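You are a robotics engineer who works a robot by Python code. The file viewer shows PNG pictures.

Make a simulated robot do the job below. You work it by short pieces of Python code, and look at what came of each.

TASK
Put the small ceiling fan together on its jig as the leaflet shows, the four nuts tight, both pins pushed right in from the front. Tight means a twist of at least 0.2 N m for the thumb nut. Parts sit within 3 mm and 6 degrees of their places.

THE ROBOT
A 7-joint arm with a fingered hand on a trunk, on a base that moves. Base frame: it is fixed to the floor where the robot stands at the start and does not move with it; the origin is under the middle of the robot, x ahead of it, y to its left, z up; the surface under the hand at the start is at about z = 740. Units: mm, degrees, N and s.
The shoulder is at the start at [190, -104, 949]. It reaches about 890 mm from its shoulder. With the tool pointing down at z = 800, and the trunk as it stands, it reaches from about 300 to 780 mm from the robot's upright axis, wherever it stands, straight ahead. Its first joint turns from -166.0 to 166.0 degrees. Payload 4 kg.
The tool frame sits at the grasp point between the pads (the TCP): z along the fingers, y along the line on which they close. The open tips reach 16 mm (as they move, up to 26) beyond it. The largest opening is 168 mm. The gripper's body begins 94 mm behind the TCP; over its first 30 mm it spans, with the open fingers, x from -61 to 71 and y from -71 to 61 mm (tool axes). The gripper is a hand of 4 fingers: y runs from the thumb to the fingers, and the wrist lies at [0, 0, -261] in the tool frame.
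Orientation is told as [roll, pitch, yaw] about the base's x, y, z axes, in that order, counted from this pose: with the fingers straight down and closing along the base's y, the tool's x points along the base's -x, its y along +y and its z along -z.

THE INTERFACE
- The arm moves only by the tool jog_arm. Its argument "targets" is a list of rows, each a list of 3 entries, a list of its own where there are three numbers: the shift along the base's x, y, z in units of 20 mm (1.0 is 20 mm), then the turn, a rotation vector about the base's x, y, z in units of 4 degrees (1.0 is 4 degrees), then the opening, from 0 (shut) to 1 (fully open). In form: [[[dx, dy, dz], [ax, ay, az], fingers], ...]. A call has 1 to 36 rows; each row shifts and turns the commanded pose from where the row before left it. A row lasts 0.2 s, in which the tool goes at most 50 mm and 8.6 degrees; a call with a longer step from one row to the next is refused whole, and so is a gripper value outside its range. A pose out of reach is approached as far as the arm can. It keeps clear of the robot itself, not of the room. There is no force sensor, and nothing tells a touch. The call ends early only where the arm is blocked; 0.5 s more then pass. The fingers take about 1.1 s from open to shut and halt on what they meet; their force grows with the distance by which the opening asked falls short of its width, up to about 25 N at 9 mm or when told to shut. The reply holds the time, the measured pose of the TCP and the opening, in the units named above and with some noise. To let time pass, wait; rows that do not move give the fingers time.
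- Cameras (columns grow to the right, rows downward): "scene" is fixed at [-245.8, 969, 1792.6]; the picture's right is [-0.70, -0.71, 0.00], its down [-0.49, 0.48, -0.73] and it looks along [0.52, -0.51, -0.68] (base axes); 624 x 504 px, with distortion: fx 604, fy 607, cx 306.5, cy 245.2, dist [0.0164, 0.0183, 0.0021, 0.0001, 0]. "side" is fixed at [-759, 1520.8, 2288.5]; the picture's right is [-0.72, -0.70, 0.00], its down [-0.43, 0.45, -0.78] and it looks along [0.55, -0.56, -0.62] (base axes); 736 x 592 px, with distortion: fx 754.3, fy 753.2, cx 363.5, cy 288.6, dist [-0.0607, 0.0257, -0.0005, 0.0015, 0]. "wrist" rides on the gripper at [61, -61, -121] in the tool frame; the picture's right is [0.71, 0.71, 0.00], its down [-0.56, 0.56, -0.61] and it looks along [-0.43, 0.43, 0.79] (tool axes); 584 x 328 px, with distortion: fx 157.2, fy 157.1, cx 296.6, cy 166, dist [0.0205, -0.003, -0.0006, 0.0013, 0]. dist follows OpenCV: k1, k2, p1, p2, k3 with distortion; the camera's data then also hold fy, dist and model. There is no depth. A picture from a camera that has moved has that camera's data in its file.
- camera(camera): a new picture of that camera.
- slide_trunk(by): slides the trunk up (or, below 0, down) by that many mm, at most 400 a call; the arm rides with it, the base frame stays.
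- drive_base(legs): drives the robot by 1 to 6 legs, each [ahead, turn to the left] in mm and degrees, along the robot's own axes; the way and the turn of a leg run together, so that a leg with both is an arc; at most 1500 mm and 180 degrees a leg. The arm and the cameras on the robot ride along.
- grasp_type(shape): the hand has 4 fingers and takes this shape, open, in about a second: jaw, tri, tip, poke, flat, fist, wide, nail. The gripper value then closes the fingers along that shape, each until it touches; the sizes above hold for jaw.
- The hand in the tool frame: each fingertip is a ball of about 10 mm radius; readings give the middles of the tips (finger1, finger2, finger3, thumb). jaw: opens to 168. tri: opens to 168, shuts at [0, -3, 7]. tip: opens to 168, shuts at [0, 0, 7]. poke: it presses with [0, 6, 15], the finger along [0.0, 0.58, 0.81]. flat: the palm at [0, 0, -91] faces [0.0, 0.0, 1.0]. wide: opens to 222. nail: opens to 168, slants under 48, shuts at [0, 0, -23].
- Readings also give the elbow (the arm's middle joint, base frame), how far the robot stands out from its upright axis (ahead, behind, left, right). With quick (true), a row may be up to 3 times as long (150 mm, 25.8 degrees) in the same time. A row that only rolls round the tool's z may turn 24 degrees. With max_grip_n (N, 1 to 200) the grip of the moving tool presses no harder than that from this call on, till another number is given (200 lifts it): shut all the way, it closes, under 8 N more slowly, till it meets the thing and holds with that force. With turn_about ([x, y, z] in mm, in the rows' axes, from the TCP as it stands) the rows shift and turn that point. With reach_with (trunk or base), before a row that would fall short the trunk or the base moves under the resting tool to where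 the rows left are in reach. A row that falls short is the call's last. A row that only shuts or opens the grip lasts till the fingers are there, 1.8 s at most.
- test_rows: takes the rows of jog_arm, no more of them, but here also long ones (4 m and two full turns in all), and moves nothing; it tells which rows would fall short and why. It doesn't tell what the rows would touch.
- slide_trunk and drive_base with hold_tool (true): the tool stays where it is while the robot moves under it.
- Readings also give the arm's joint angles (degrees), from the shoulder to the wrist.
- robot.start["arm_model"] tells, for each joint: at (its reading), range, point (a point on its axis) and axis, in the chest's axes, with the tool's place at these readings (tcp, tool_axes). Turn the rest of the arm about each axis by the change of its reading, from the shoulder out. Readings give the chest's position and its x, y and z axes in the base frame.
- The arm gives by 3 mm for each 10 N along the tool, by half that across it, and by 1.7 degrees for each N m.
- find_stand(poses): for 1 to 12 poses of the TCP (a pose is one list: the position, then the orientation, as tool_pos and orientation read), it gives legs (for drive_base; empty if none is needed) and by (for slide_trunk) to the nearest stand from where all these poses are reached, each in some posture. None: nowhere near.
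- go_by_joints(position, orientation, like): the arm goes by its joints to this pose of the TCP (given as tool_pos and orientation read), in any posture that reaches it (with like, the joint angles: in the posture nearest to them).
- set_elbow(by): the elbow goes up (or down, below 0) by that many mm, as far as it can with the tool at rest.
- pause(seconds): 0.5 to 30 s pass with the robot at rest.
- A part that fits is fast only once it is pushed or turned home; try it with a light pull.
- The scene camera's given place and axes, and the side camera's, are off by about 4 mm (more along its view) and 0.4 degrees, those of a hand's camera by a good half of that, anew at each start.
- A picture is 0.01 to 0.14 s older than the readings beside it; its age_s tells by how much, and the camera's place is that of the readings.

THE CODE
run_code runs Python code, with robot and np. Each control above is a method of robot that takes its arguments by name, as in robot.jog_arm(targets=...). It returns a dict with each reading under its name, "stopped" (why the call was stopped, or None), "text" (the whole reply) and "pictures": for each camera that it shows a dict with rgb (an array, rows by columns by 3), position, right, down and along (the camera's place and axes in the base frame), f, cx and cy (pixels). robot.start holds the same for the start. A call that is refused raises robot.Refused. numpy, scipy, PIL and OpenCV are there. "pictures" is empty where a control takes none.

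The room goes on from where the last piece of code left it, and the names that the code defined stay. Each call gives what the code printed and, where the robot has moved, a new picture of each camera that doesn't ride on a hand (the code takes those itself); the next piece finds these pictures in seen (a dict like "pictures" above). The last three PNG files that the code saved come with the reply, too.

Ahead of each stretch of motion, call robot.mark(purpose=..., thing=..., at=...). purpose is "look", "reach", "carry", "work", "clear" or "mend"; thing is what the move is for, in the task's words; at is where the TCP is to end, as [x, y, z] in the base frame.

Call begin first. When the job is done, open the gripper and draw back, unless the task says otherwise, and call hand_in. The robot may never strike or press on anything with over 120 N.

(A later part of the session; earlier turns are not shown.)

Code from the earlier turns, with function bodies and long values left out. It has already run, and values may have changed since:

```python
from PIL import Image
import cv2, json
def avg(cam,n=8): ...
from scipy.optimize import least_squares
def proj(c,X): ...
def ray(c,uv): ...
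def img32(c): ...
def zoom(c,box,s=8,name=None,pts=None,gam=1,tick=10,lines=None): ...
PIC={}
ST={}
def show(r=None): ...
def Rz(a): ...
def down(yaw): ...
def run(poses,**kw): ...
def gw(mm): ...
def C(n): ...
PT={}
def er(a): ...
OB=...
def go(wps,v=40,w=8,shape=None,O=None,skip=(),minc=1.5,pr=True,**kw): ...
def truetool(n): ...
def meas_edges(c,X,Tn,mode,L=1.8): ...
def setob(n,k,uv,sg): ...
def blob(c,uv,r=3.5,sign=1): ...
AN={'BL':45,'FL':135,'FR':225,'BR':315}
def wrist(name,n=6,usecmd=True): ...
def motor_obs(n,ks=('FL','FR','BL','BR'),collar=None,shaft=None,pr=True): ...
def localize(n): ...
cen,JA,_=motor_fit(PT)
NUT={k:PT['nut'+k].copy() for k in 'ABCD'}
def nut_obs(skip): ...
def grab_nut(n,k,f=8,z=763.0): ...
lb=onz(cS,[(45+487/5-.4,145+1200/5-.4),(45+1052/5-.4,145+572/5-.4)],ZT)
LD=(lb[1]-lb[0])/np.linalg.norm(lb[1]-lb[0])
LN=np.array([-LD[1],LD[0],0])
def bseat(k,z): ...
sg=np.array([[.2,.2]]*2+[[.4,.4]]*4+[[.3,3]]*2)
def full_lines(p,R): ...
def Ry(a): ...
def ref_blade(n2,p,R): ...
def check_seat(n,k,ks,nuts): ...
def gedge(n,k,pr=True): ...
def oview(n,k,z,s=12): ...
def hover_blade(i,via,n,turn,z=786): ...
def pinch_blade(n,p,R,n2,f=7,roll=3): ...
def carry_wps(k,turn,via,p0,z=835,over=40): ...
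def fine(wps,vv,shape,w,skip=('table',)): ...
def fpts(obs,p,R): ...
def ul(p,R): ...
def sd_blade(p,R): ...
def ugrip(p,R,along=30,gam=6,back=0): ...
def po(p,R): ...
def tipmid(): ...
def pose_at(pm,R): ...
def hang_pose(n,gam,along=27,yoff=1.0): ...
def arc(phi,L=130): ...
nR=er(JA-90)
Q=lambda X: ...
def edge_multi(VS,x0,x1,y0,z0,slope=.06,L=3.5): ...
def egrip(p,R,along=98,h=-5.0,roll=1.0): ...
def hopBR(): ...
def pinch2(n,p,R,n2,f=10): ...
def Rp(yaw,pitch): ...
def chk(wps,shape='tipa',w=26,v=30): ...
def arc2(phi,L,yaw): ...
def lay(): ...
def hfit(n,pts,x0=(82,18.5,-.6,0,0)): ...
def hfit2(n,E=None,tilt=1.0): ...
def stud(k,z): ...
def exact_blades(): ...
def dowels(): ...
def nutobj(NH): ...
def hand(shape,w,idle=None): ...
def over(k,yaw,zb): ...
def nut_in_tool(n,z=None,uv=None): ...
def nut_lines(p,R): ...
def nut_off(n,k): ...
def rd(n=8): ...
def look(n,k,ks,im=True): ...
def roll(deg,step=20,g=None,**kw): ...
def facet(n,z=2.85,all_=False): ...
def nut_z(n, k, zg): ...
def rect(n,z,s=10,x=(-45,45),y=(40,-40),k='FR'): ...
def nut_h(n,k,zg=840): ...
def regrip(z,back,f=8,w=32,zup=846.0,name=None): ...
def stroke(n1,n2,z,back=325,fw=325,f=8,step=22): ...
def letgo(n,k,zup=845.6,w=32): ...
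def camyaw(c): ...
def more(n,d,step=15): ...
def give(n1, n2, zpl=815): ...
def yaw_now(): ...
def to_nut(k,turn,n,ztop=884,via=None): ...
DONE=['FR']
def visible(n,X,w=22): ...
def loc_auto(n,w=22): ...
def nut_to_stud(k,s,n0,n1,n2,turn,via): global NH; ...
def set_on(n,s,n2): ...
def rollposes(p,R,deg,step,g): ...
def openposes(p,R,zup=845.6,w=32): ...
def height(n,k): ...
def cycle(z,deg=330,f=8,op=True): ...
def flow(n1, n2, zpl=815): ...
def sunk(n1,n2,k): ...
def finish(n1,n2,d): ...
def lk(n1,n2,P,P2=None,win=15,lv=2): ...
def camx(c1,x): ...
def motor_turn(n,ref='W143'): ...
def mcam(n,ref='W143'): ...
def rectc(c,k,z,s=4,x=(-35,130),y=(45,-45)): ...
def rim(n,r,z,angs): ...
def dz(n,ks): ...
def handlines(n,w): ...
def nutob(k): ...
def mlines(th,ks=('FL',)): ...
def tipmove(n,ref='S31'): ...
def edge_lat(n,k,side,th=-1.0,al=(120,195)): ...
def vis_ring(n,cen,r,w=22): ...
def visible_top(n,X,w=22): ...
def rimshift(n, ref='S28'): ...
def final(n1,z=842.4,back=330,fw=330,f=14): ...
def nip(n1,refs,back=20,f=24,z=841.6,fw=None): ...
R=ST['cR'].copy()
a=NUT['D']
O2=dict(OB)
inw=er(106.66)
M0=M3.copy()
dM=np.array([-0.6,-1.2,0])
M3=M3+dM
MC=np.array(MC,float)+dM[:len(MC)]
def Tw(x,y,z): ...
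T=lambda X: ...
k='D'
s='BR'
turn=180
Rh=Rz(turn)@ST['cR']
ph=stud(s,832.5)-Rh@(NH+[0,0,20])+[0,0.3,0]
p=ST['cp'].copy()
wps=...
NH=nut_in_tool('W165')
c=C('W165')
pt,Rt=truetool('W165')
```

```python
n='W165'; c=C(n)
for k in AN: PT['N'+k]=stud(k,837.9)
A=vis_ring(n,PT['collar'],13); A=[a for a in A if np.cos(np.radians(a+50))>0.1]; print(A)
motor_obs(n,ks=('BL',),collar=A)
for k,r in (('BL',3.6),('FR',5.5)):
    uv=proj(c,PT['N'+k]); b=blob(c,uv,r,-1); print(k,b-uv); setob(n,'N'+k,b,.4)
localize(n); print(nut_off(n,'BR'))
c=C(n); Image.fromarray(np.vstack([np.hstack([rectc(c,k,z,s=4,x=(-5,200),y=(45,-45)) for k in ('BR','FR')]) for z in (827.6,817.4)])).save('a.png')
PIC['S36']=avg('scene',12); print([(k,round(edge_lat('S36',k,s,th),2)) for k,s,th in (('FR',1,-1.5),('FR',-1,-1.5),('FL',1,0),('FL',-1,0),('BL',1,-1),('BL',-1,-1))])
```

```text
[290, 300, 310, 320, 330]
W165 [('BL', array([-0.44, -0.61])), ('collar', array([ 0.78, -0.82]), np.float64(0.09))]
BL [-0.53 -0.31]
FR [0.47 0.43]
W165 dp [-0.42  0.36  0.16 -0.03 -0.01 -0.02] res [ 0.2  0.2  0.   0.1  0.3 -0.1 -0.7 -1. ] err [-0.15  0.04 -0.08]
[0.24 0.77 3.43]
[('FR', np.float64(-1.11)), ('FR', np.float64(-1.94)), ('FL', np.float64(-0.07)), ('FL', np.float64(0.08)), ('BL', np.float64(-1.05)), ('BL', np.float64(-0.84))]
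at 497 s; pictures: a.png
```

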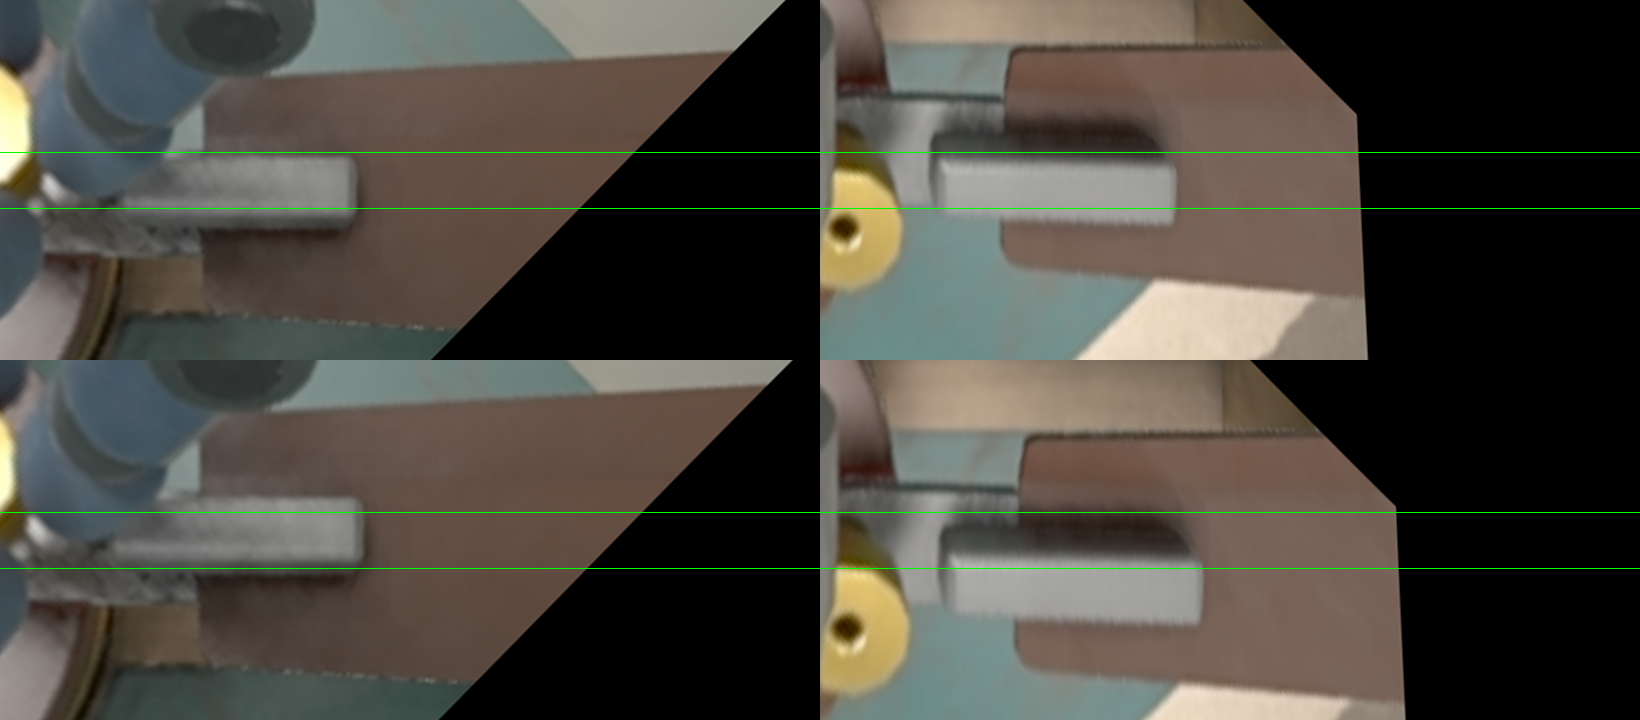

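```python
set_on('W165','BR','W166')
```

```text
t 499.0 pos [761.7, -158.4, 845.7] ori [0.1, -0.4, 61.2] w 22.0 stop None
   q [66.3, -65.1, 42.7, 85.3, -0.6, 52.0, -152.0] tips [[19.2, -0.2, 4.6], [-0.2, 19.5, 4.6], [-17.8, -0.4, 4.6], [-0.3, -17.2, 6.7]] trunk [-569.0, 21.0]
   cmd [ 762.64 -158.02  843.37] [ 0.   0.  61.7] meas-cmd [-0.94 -0.38  2.33]
err [-0.34 -0.62  1.84] nut in tool [-0.03  0.85  2.9 ] bottom [ -0.17  -0.67 822.32]
at 499 s; pictures: scene, side, a.png
```

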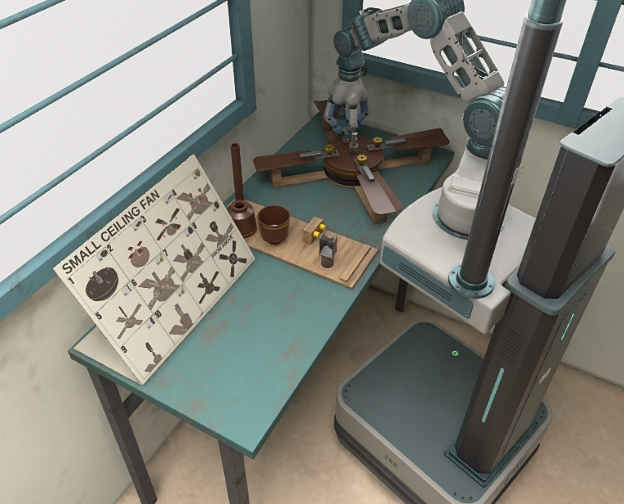

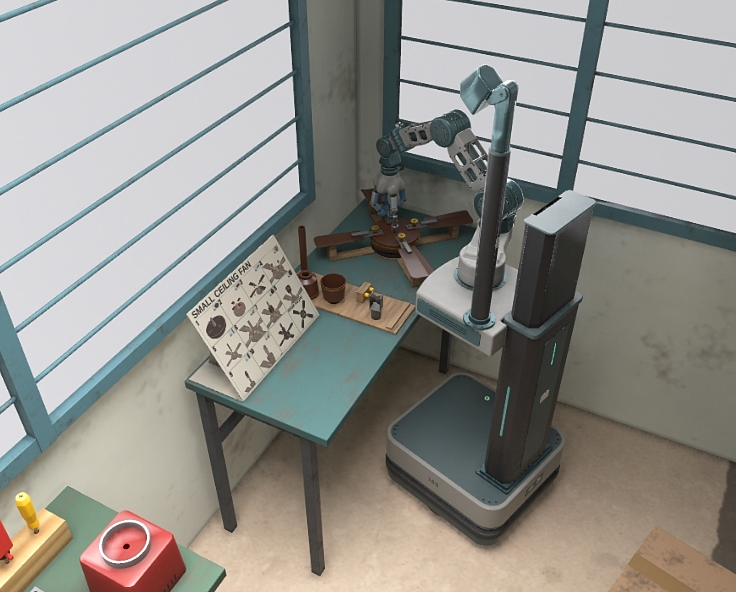

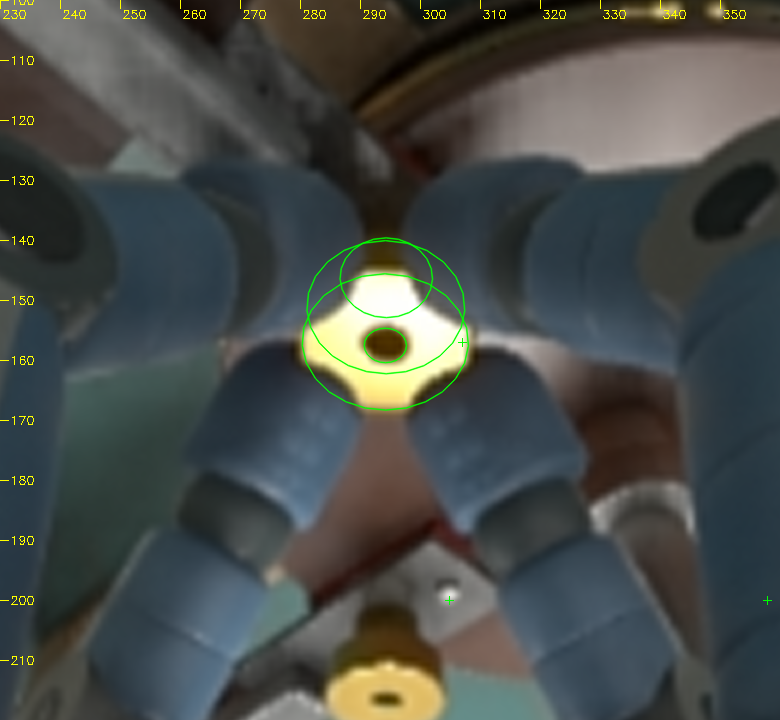

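```python
robot.mark(purpose='work',thing='thumb nut',at=[float(x) for x in stud('BR',842)])
ST['tobj']=None; p=ST['cp']+[-0.6,0.35,0.2]; R=ST['cR'].copy()
run([(p,Rz(-6)@R,0.0)]+rollposes(p,Rz(-6)@R,-314,19,0.0)+openposes(p,Rz(-320)@R),max_grip_n=8); show(); wrist('W167',n=8,usecmd=False); print(nut_in_tool('W167',z=truetool('W167')[0][2]-841.2),facet('W167',5,True),ST['r']["joints allow a turn about the tool's z of"])
cycle(843.8); wrist('W168',n=8,usecmd=False); sunk('W167','W168','BR'); print(nut_in_tool('W168',z=truetool('W168')[0][2]-840.3),facet('W168',6,True),ST['r']['time_s'],ST['r']['stopped'],ST['p']-ST['cp'],ST['r']['joint angles'])
zoom(C('W168'),(140,10,450,230),4,gam=.8,name='a.png');
```

```text
t 504.1 pos [763.1, -157.1, 846.5] ori [-0.2, -0.6, 101.4] w 30.9 stop None
   q [47.0, -41.3, 34.5, 99.7, -0.9, 46.0, 163.6] tips [[25.2, 0.7, 6.5], [0.3, 25.1, 6.0], [-24.3, 0.0, 7.4], [-0.4, -24.7, 6.8]] trunk [-569.0, 21.0]
   cmd [ 762.04 -157.67  845.6 ] [  0.    0.  101.7] meas-cmd [1.06 0.57 0.9 ]
[-0.11  2.55  5.26] (np.float64(2.5), np.float64(0.154)) [10.0, -340.0]
W167 W168 sunk 0.31 [ 1.44  0.61  0.13 -0.67  0.94 -0.23] 8
[-0.71  1.49  5.88] (np.float64(28.4), np.float64(0.175)) 513.1 None [-0.44 -0.53  0.4 ] [47.3, -41.8, 34.6, 99.4, -0.4, 46.3, 163.5]
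at 513 s; pictures: scene, side, a.png
```

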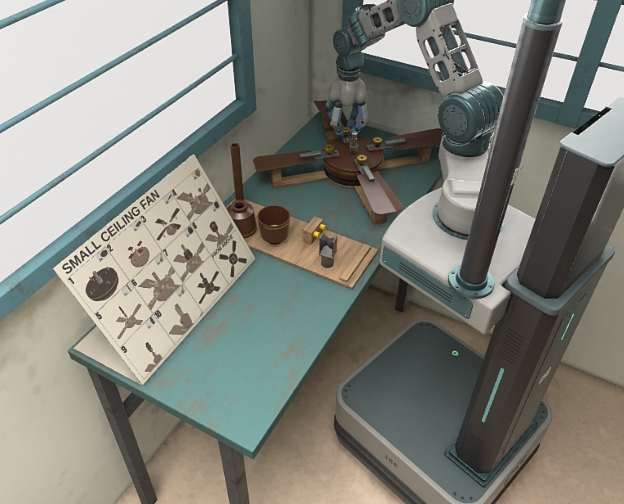

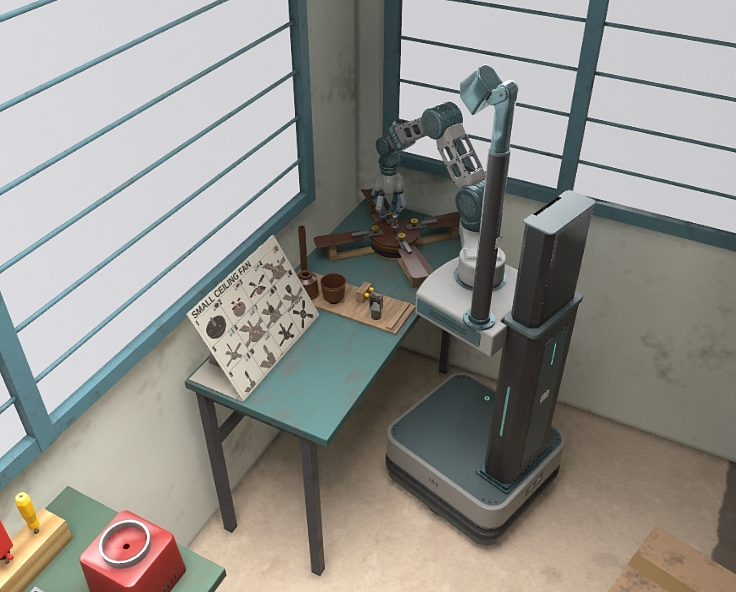

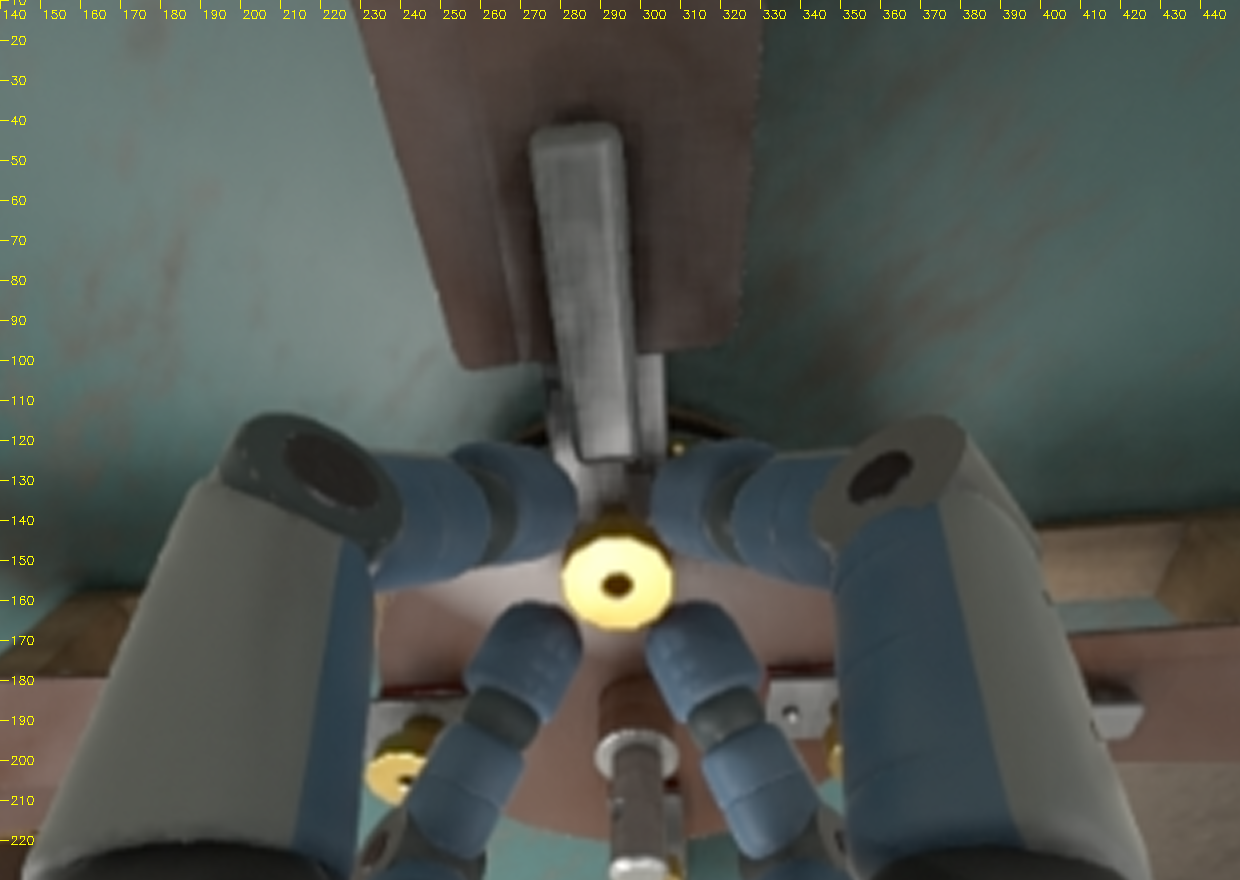

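```python
def relv(n1,n2,pts):
    Qq,ok=lk(n1,n2,pts,win=11,lv=1); d=Qq-np.array(pts); h1=blob(C(n1),(294,155.5),5.5,-1); h2=blob(C(n2),(294,155.5),5.5,-1); print(n1,n2,'still',d.round(2).tolist(),'nut',(h2-h1).round(2))
PTS=[(291,125),(299,194),(338,188),(255,101),(323,95),(283,41)]
relv('W167','W168',PTS)
Image.fromarray(np.hstack([zoom(C(n),(260,110,330,215),8,gam=.8) for n in ('W167','W168')])).save('a.png')
```

```text
W167 W168 still [[-0.94, 0.01], [-1.09, -0.12], [-1.15, -0.33], [-1.68, -0.17], [-0.05, -0.42], [-1.51, -0.11]] nut [-1.23 -0.66]
at 513 s; pictures: a.png
```

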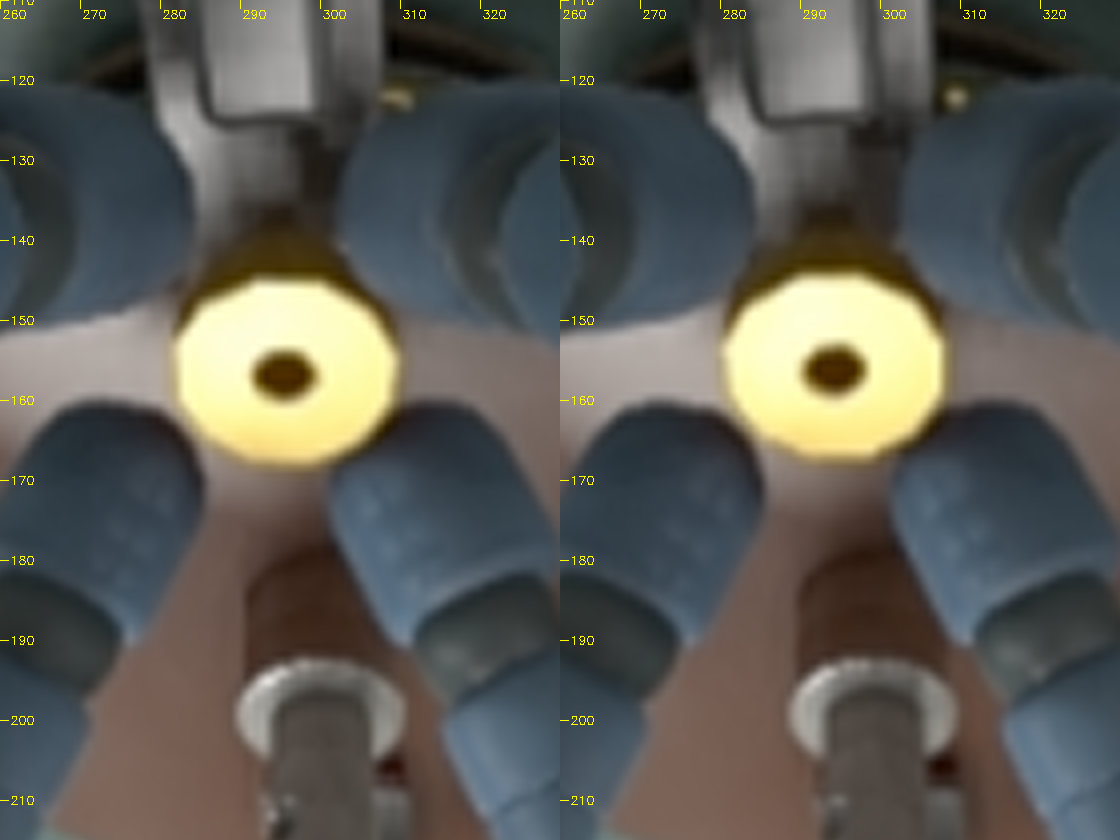

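```python
ST['cp']=ST['cp']; prev='W168'
for n,z in (('W169',843.3),('W170',842.8)):
    cycle(z,deg=333); wrist(n,n=8,usecmd=False); relv(prev,n,PTS); print(facet(n,6,True),ST['r']['time_s'],ST['r']['stopped'],ST['p']-ST['cp']); prev=n
final('W171',z=842.3,back=333,fw=312,f=18)
zoom(C('W171'),(258,120,331,185),8,gam=.9,name='a.png');
```

```text
W168 W169 still [[-0.23, 0.55], [0.0, 0.07], [0.15, 0.18], [-0.07, 0.82], [-5.43, 2.5], [-0.12, 1.02]] nut [-0.15 -0.37]
(np.float64(0.7), np.float64(0.148)) 522.6 None [ 0.46 -0.53  0.1 ]
W169 W170 still [[0.51, -0.86], [-0.01, -0.36], [-0.02, -0.43], [0.09, -1.17], [-0.13, -0.98], [0.09, -0.96]] nut [ 0.11 -1.32]
(np.float64(4.0), np.float64(0.138)) 532.0 None [-0.64 -0.33  1.  ]
W171 t 541.7 yaw lag -0.4 pos-cmd [ 2.26 -0.53  0.4 ] w 20.6 j7 143.3 [[16.6, -0.1, 5.7], [0.1, 21.9, 7.4], [-21.1, 0.3, 7.0], [0.5, -17.9, 5.1]] (np.float64(15.8), np.float64(0.24))
at 542 s; pictures: scene, side, a.png
```

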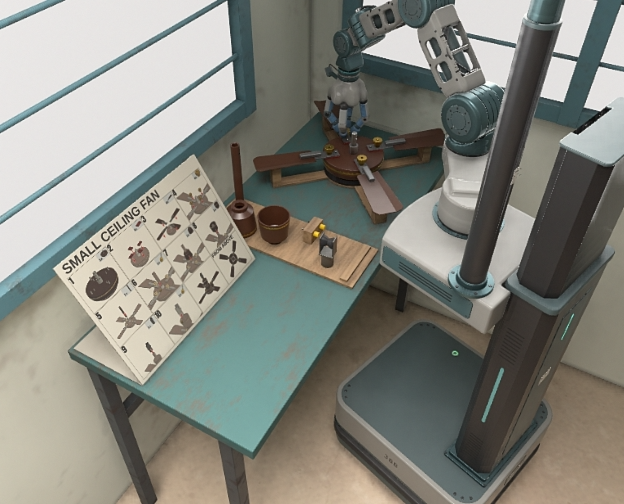

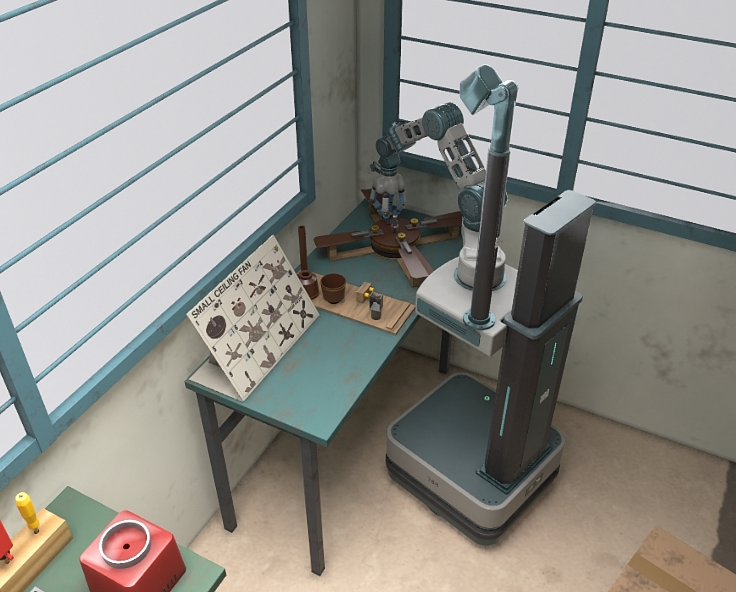

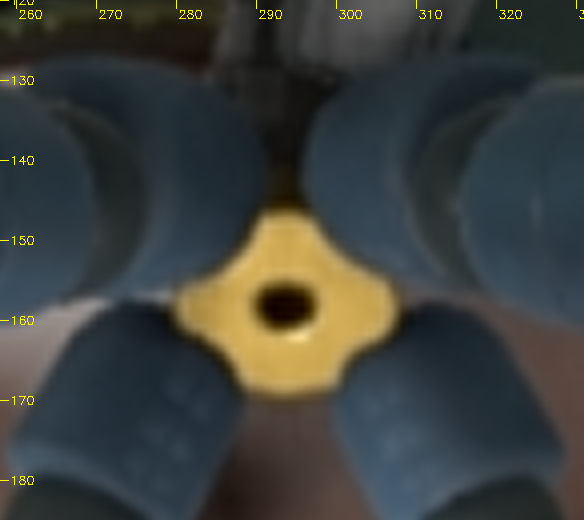

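```python
more('W172',21,step=11); print([round(-give('W172',n)[0][2]/1.7,2) for n in ('W167','W168','W169','W170')])
```

```text
W172 t 542.8 yaw lag 0.6 pos-cmd [0.66 0.57 1.6 ] w 20.4 j7 162.8 [[18.9, -0.6, 7.1], [0.5, 20.3, 7.5], [-18.9, -0.5, 6.2], [-0.3, -18.3, 6.1]] (np.float64(27.8), np.float64(0.086)) None
[np.float64(0.48), np.float64(0.48), np.float64(0.52), np.float64(0.47)]
at 543 s; pictures: scene, side
```

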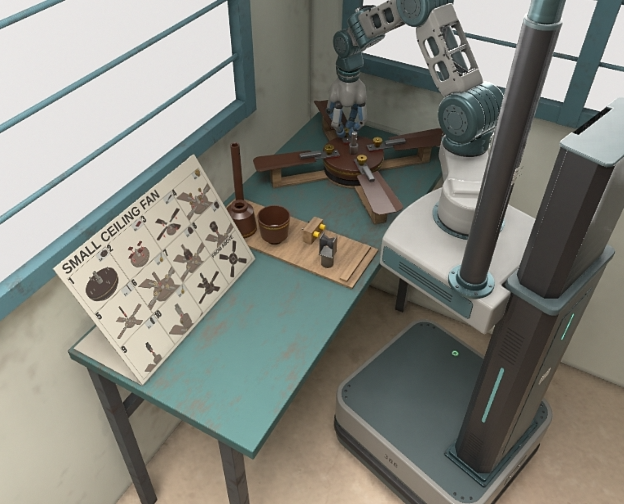

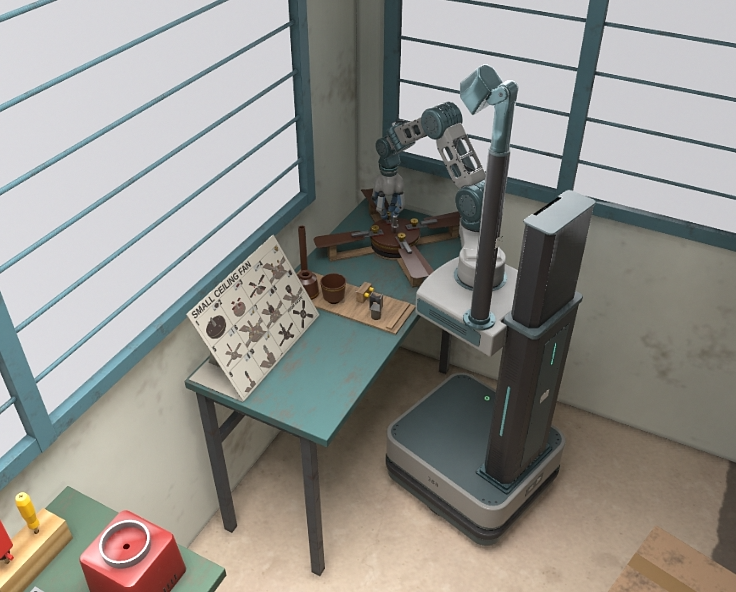

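```python
p=ST['cp'].copy(); R=Rz(-4)@ST['cR']; run([(p,R,0.0)]); wrist('W173',usecmd=False)
run([(p,R,gw(34))]); wrist('W174',n=10,usecmd=False); g=give('W173','W174'); print(g,'torque %.2f'%(-g[0][2]/1.7)); show()
DONE.append('BR'); OB['nBR']=nutob('BR'); ST['held']=None
PIC['S37']=avg('scene',24); PIC['D37']=avg('side',24); print(rimshift('S37'),[(k,round(edge_lat('S37',k,s,th),2)) for k,s,th in (('FL',1,0),('FL',-1,0),('BL',1,-1),('BL',-1,-1))])
zoom(PIC['S37'],(215,130,365,280),8,gam=.7,name='a.png')
# which wrist pictures show the rod, the cups, the pins
for nm,X in (('rod',[798,232,850]),('cupL',[722,272,820]),('pins',[552,157,779])):
    X=np.array(X,float); L=[]
    for n in PIC:
        if n[0]=='W' and 'r' in PIC[n]:
            c=C(n); d=X-c['position']; 
            if d@c['along']<30: continue
            uv=proj(c,X)
            if 10<uv[0]<574 and 10<uv[1]<300 and (uv[1]<110 or uv[0]<150 or uv[0]>440): L.append((round(np.linalg.norm(d)),n,uv.round().astype(int).tolist()))
    print(nm,sorted(L)[:22])
```

```text
(array([ 0.1 , -0.02, -1.22, -0.37, -0.68, -0.55]), 31) torque 0.72
t 544.6 pos [762.5, -157.3, 843.8] ori [0.2, -0.2, 97.7] w 35.9 stop None
   q [46.8, -41.3, 34.6, 100.1, -0.3, 45.4, 167.1] tips [[26.8, -0.1, 5.9], [-0.6, 26.8, 6.3], [-27.1, 0.0, 7.2], [0.0, -26.9, 5.5]] trunk [-569.0, 21.0]
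   cmd [ 762.04 -157.67  842.3 ] [ 0.   0.  97.7] meas-cmd [0.46 0.37 1.5 ]
[-1.08 -0.96] [('FL', np.float64(-0.02)), ('FL', np.float64(0.1)), ('BL', np.float64(-1.05)), ('BL', np.float64(-0.78))]
rod [(316, 'W59', [459, 223]), (319, 'W58', [454, 218]), (322, 'W60', [447, 212]), (322, 'W62', [468, 231]), (323, 'W61', [466, 229]), (324, 'W57', [450, 214]), (344, 'W160', [18, 203]), (346, 'W156', [23, 201]), (346, 'W162', [15, 204]), (347, 'W157', [20, 200]), (347, 'W158', [21, 201]), (348, 'W159', [24, 199]), (420, 'W139', [87, 250]), (426, 'W138', [95, 243]), (427, 'W70', [118, 278]), (428, 'W71', [120, 277]), (431, 'W65', [125, 270]), (431, 'W69', [122, 274]), (452, 'W172', [71, 254]), (454, 'W167', [81, 252]), (454, 'W168', [78, 253]), (454, 'W170', [78, 253])]
cupL [(290, 'W153', [522, 266]), (295, 'W152', [500, 243]), (298, 'W43', [490, 279]), (344, 'W59', [518, 174]), (347, 'W58', [512, 169]), (348, 'W62', [532, 182]), (350, 'W61', [528, 180]), (351, 'W60', [501, 165]), (352, 'W57', [505, 166]), (362, 'W6', [550, 274]), (362, 'W7', [550, 274]), (362, 'W8', [550, 274]), (363, 'W4', [555, 279]), (401, 'W161', [95, 221]), (402, 'W160', [101, 223]), (403, 'W156', [103, 221]), (403, 'W162', [99, 223]), (404, 'W158', [102, 221]), (405, 'W157', [101, 220]), (406, 'W159', [104, 220]), (489, 'W171', [24, 221]), (509, 'W172', [129, 257])]
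pins [(160, 'W153', [547, 28]), (167, 'W43', [542, 67]), (175, 'W152', [504, 27]), (276, 'W45', [133, 230]), (276, 'W46', [134, 230]), (284, 'W47', [147, 215]), (286, 'W44', [149, 215]), (327, 'W42', [448, 226]), (340, 'W144', [115, 160]), (355, 'W49', [468, 149]), (442, 'W79', [55, 137]), (470, 'W40', [527, 245]), (480, 'W89', [17, 192]), (484, 'W90', [28, 186]), (487, 'W88', [35, 183]), (507, 'W80', [105, 126])]
at 545 s; pictures: scene, side, a.png
```

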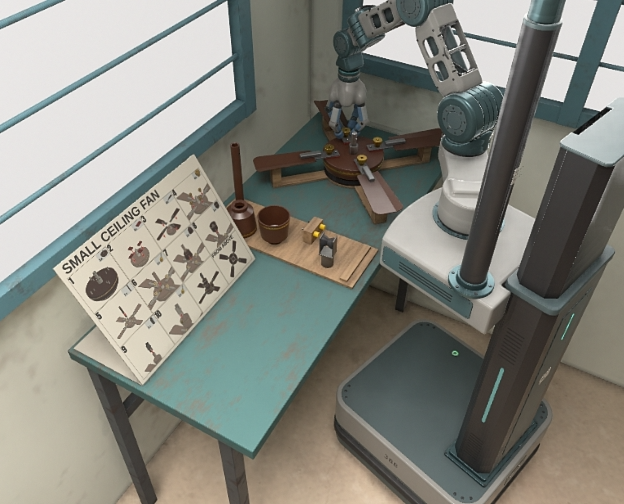

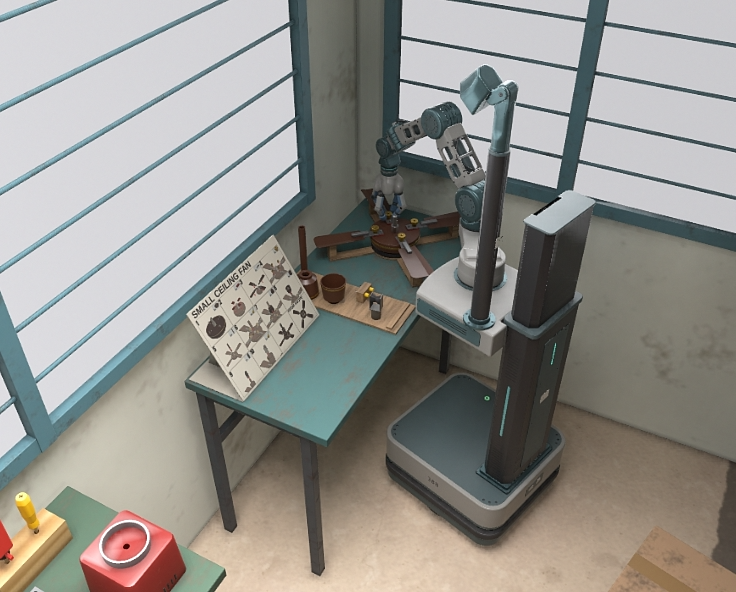

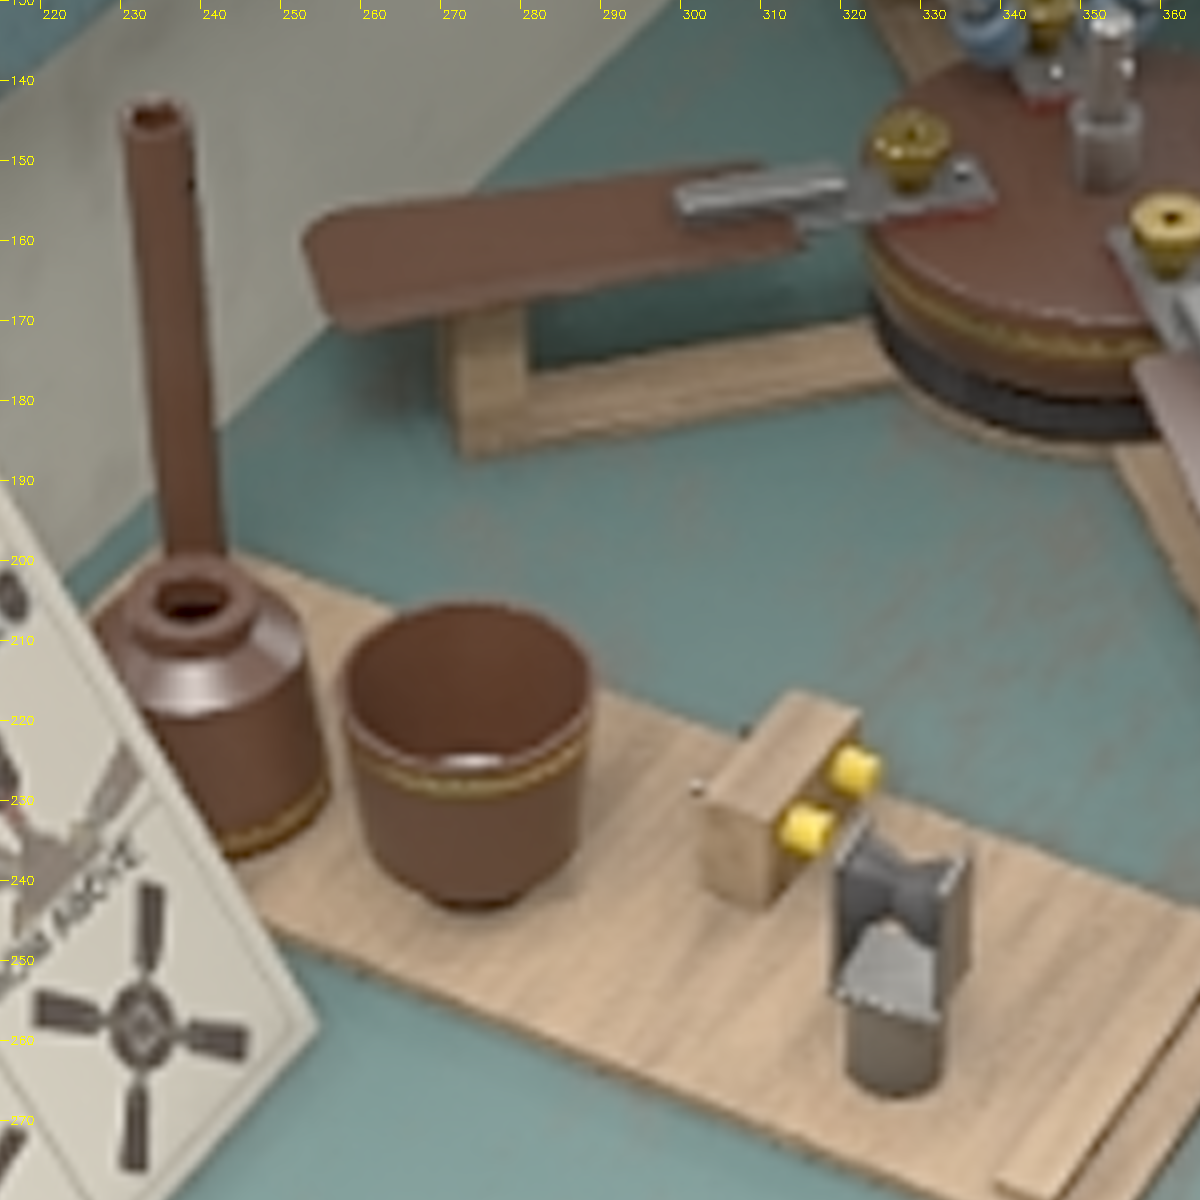

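```python
up=LN*np.sin(np.radians(30))+np.array([0,0,np.cos(np.radians(30))]); cL=(lb[0]+lb[1])/2+150*up
def leaf(n,s=3.2):
    c=C(n); xs=np.arange(-215,215,1/s); ys=np.arange(155,-155,-1/s); X,Y=np.meshgrid(xs,ys); W=cL+X[...,None]*LD*sg+Y[...,None]*up
    uv=proj(c,W).astype(np.float32); return np.clip(cv2.remap(img32(c),uv[...,0],uv[...,1],cv2.INTER_CUBIC),0,255).astype(np.uint8)
sg=1 if LD[1]<0 else -1
Image.fromarray(leaf('S37')).save('a.png')
L=[]
for n in PIC:
    if n[0]=='W' and 'r' in PIC[n]:
        c=C(n); d=cL-c['position']
        if d@c['along']>50:
            uv=proj(c,cL)
            if 0<uv[0]<584 and 0<uv[1]<328: L.append((round(np.linalg.norm(d)),n,uv.round().astype(int).tolist()))
print(sorted(L)[:14])
Image.fromarray(np.hstack([zoom(C('W58'),(400,130,584,328),5,gam=.7),zoom(C('W160'),(0,130,160,328),5,gam=.7)])).save('b.png')
```

```text
[(325, 'W63', [497, 325]), (357, 'W100', [148, 135]), (381, 'W48', [403, 306]), (445, 'W51', [527, 319]), (454, 'W25', [522, 326]), (457, 'W50', [485, 271]), (540, 'W3', [527, 258]), (644, 'W49', [444, 293]), (669, 'W161', [32, 299]), (670, 'W156', [43, 298]), (670, 'W160', [41, 300]), (671, 'W158', [43, 298]), (671, 'W162', [41, 300]), (672, 'W157', [43, 297])]
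at 545 s; pictures: a.png, b.png
```

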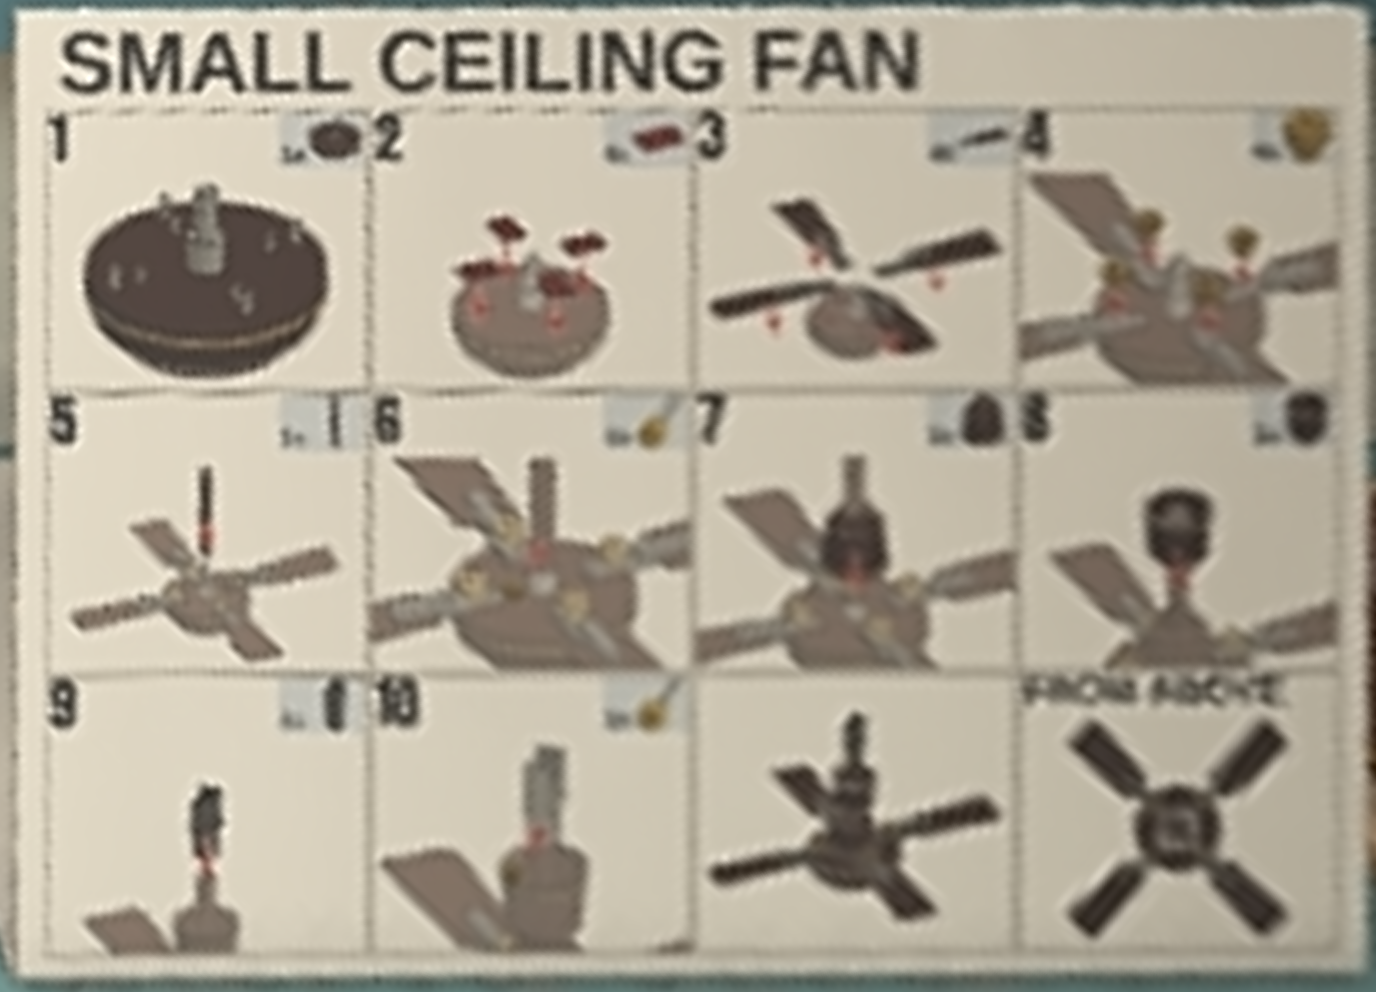

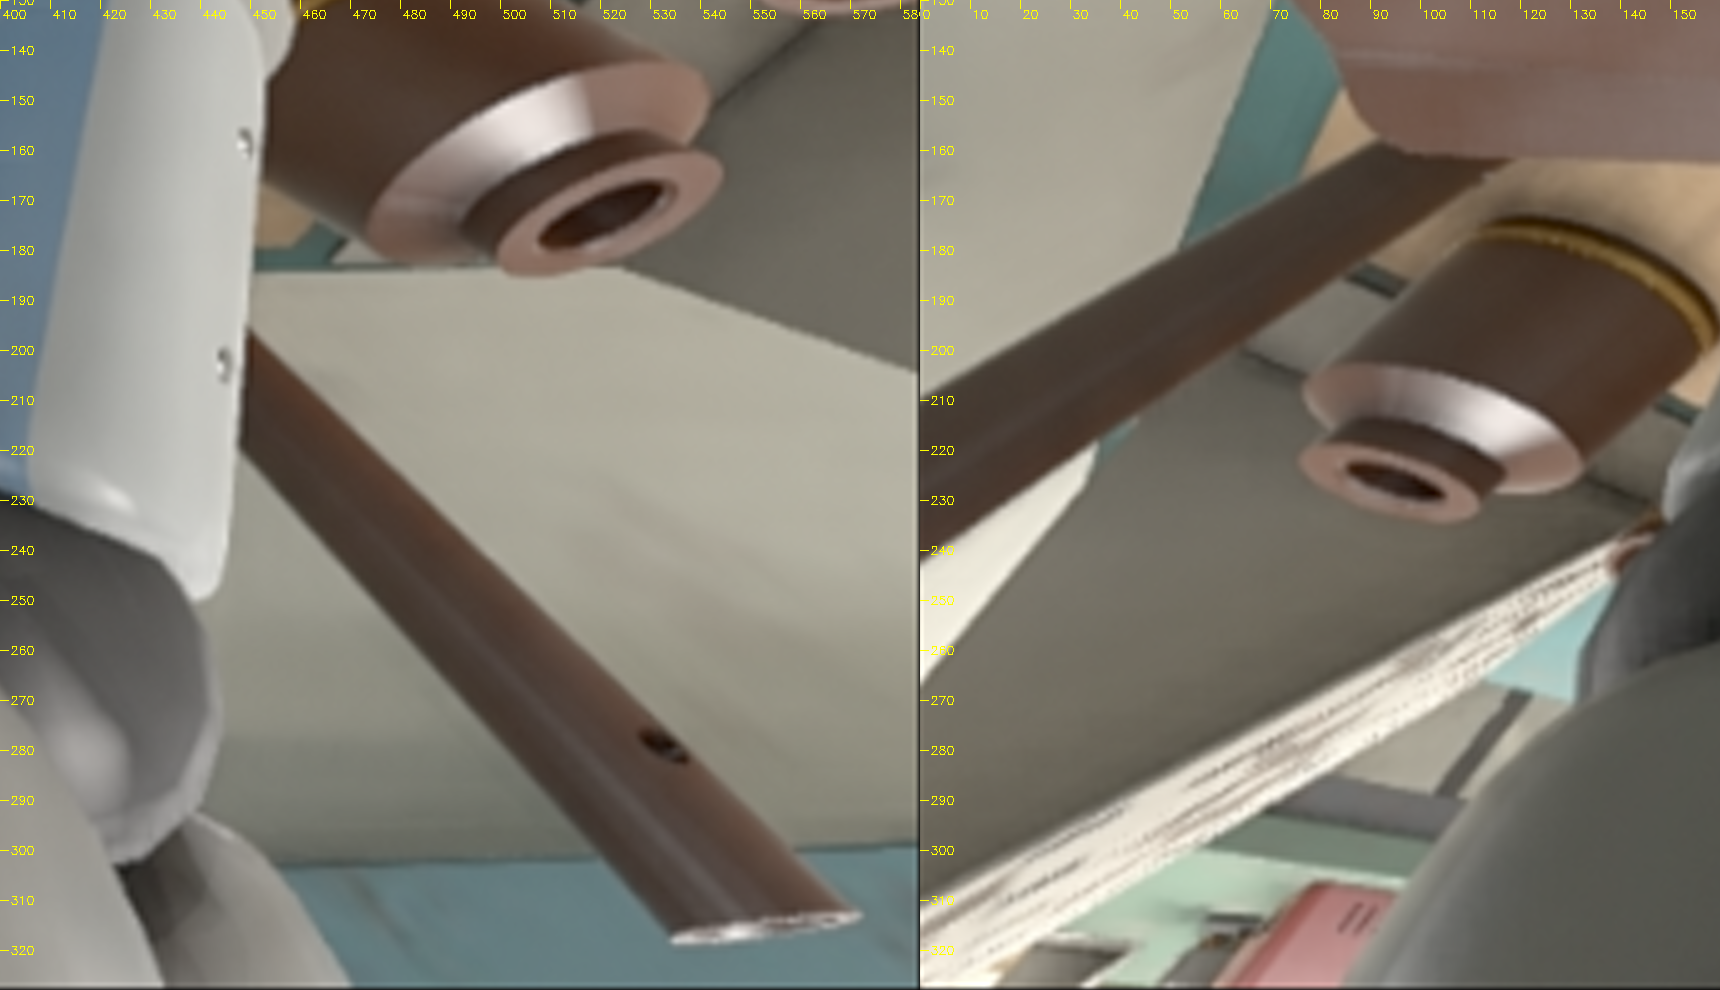

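```python
def sil(c,cen,r,z,side):
    d=c['position'][:2]-np.array(cen[:2]); D=np.linalg.norm(d); a=np.arctan2(d[1],d[0])+side*np.arccos(min(r/D,1)); return np.array([cen[0]+r*np.cos(a),cen[1]+r*np.sin(a),z])
def ring(cen,r,z): return np.array([[cen[0]+r*np.cos(t),cen[1]+r*np.sin(t),z] for t in np.radians(range(0,361,10))])
def rev_lines(c,cen,prof):
    o=[ring(cen,r,z) for r,z in prof]
    for s in (1,-1): o.append(np.array([sil(c,cen,r,z,s) for r,z in prof]))
    return o
def cyl_fit(views,cen,r,L=5,it=4,fixr=False,taper=None):
    x=np.r_[cen[:2],r]
    for i in range(it):
        M=[]
        for n,zs in views:
            c=C(n); S=[(z,s) for z in zs for s in (1,-1)]; X=np.array([sil(c,x,x[2]+(taper(z) if taper else 0),z,s) for z,s in S]); q,nn=meas_edges(c,X,np.tile([0,0,1.],(len(X),1)),['grad']*len(X),L if i<2 else 2); M.append((c,S,q,nn))
        f=lambda y:np.concatenate([((proj(c,np.array([sil(c,y,y[2]+(taper(z) if taper else 0),z,s) for z,s in S]))-q)*nn).sum(1)/.3 for c,S,q,nn in M]+([[(y[2]-r)/.01]] if fixr else []))
        s_=least_squares(f,x,loss='soft_l1'); x=s_.x
    return x,np.round(np.median(np.abs(s_.fun))*.3,2)
tops=[('W58',(552.5,315.8)),('S37',(234.7,145.0))]
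RV=[('W58',np.linspace(860,935,6)),('W60',np.linspace(870,935,6)),('W62',np.linspace(850,920,6)),('W160',np.linspace(790,850,5)),('W157',np.linspace(790,850,5)),('S37',np.linspace(860,935,5))]
x,rs=cyl_fit(RV,[798,232],11,L=7); print(x,rs); ROD=x
def zat(n,uv,cen):
    c=C(n); o=c['position']; d=ray(c,uv); a=np.array(cen[:2])-o[:2]; return o+(a@d[:2])/(d[:2]@d[:2])*d
for n,uv in tops: print(n,zat(n,uv,ROD))
def oncyl(n,uv,cen,r):
    c=C(n); o=c['position']; d=ray(c,uv); a=o[:2]-np.array(cen[:2]); A=d[:2]@d[:2]; B=a@d[:2]; s=(-B-np.sqrt(max(B*B-A*(a@a-r*r),0)))/A; X=o+s*d
    return round(X[2],1),round(np.degrees(np.arctan2(X[1]-cen[1],X[0]-cen[0]))%360,1)
print(oncyl('W58',(533,279.3),ROD,ROD[2]))
Image.fromarray(np.hstack([zoom(C('W58'),(430,180,584,328),6,gam=.7,lines=rev_lines(C('W58'),ROD,[(ROD[2],745.5),(ROD[2],945.5)])),zoom(C('W143'),(0,60,148,208),6,gam=.6,lines=rev_lines(C('W143'),ROD,[(ROD[2],745.5),(ROD[2],800)]))])).save('a.png')
```

```text
[789.52 223.17  11.18] 0.18
W58 [789.77 223.06 949.89]
S37 [789.03 222.48 949.  ]
(np.float64(927.0), np.float64(196.5))
at 545 s; pictures: a.png
```

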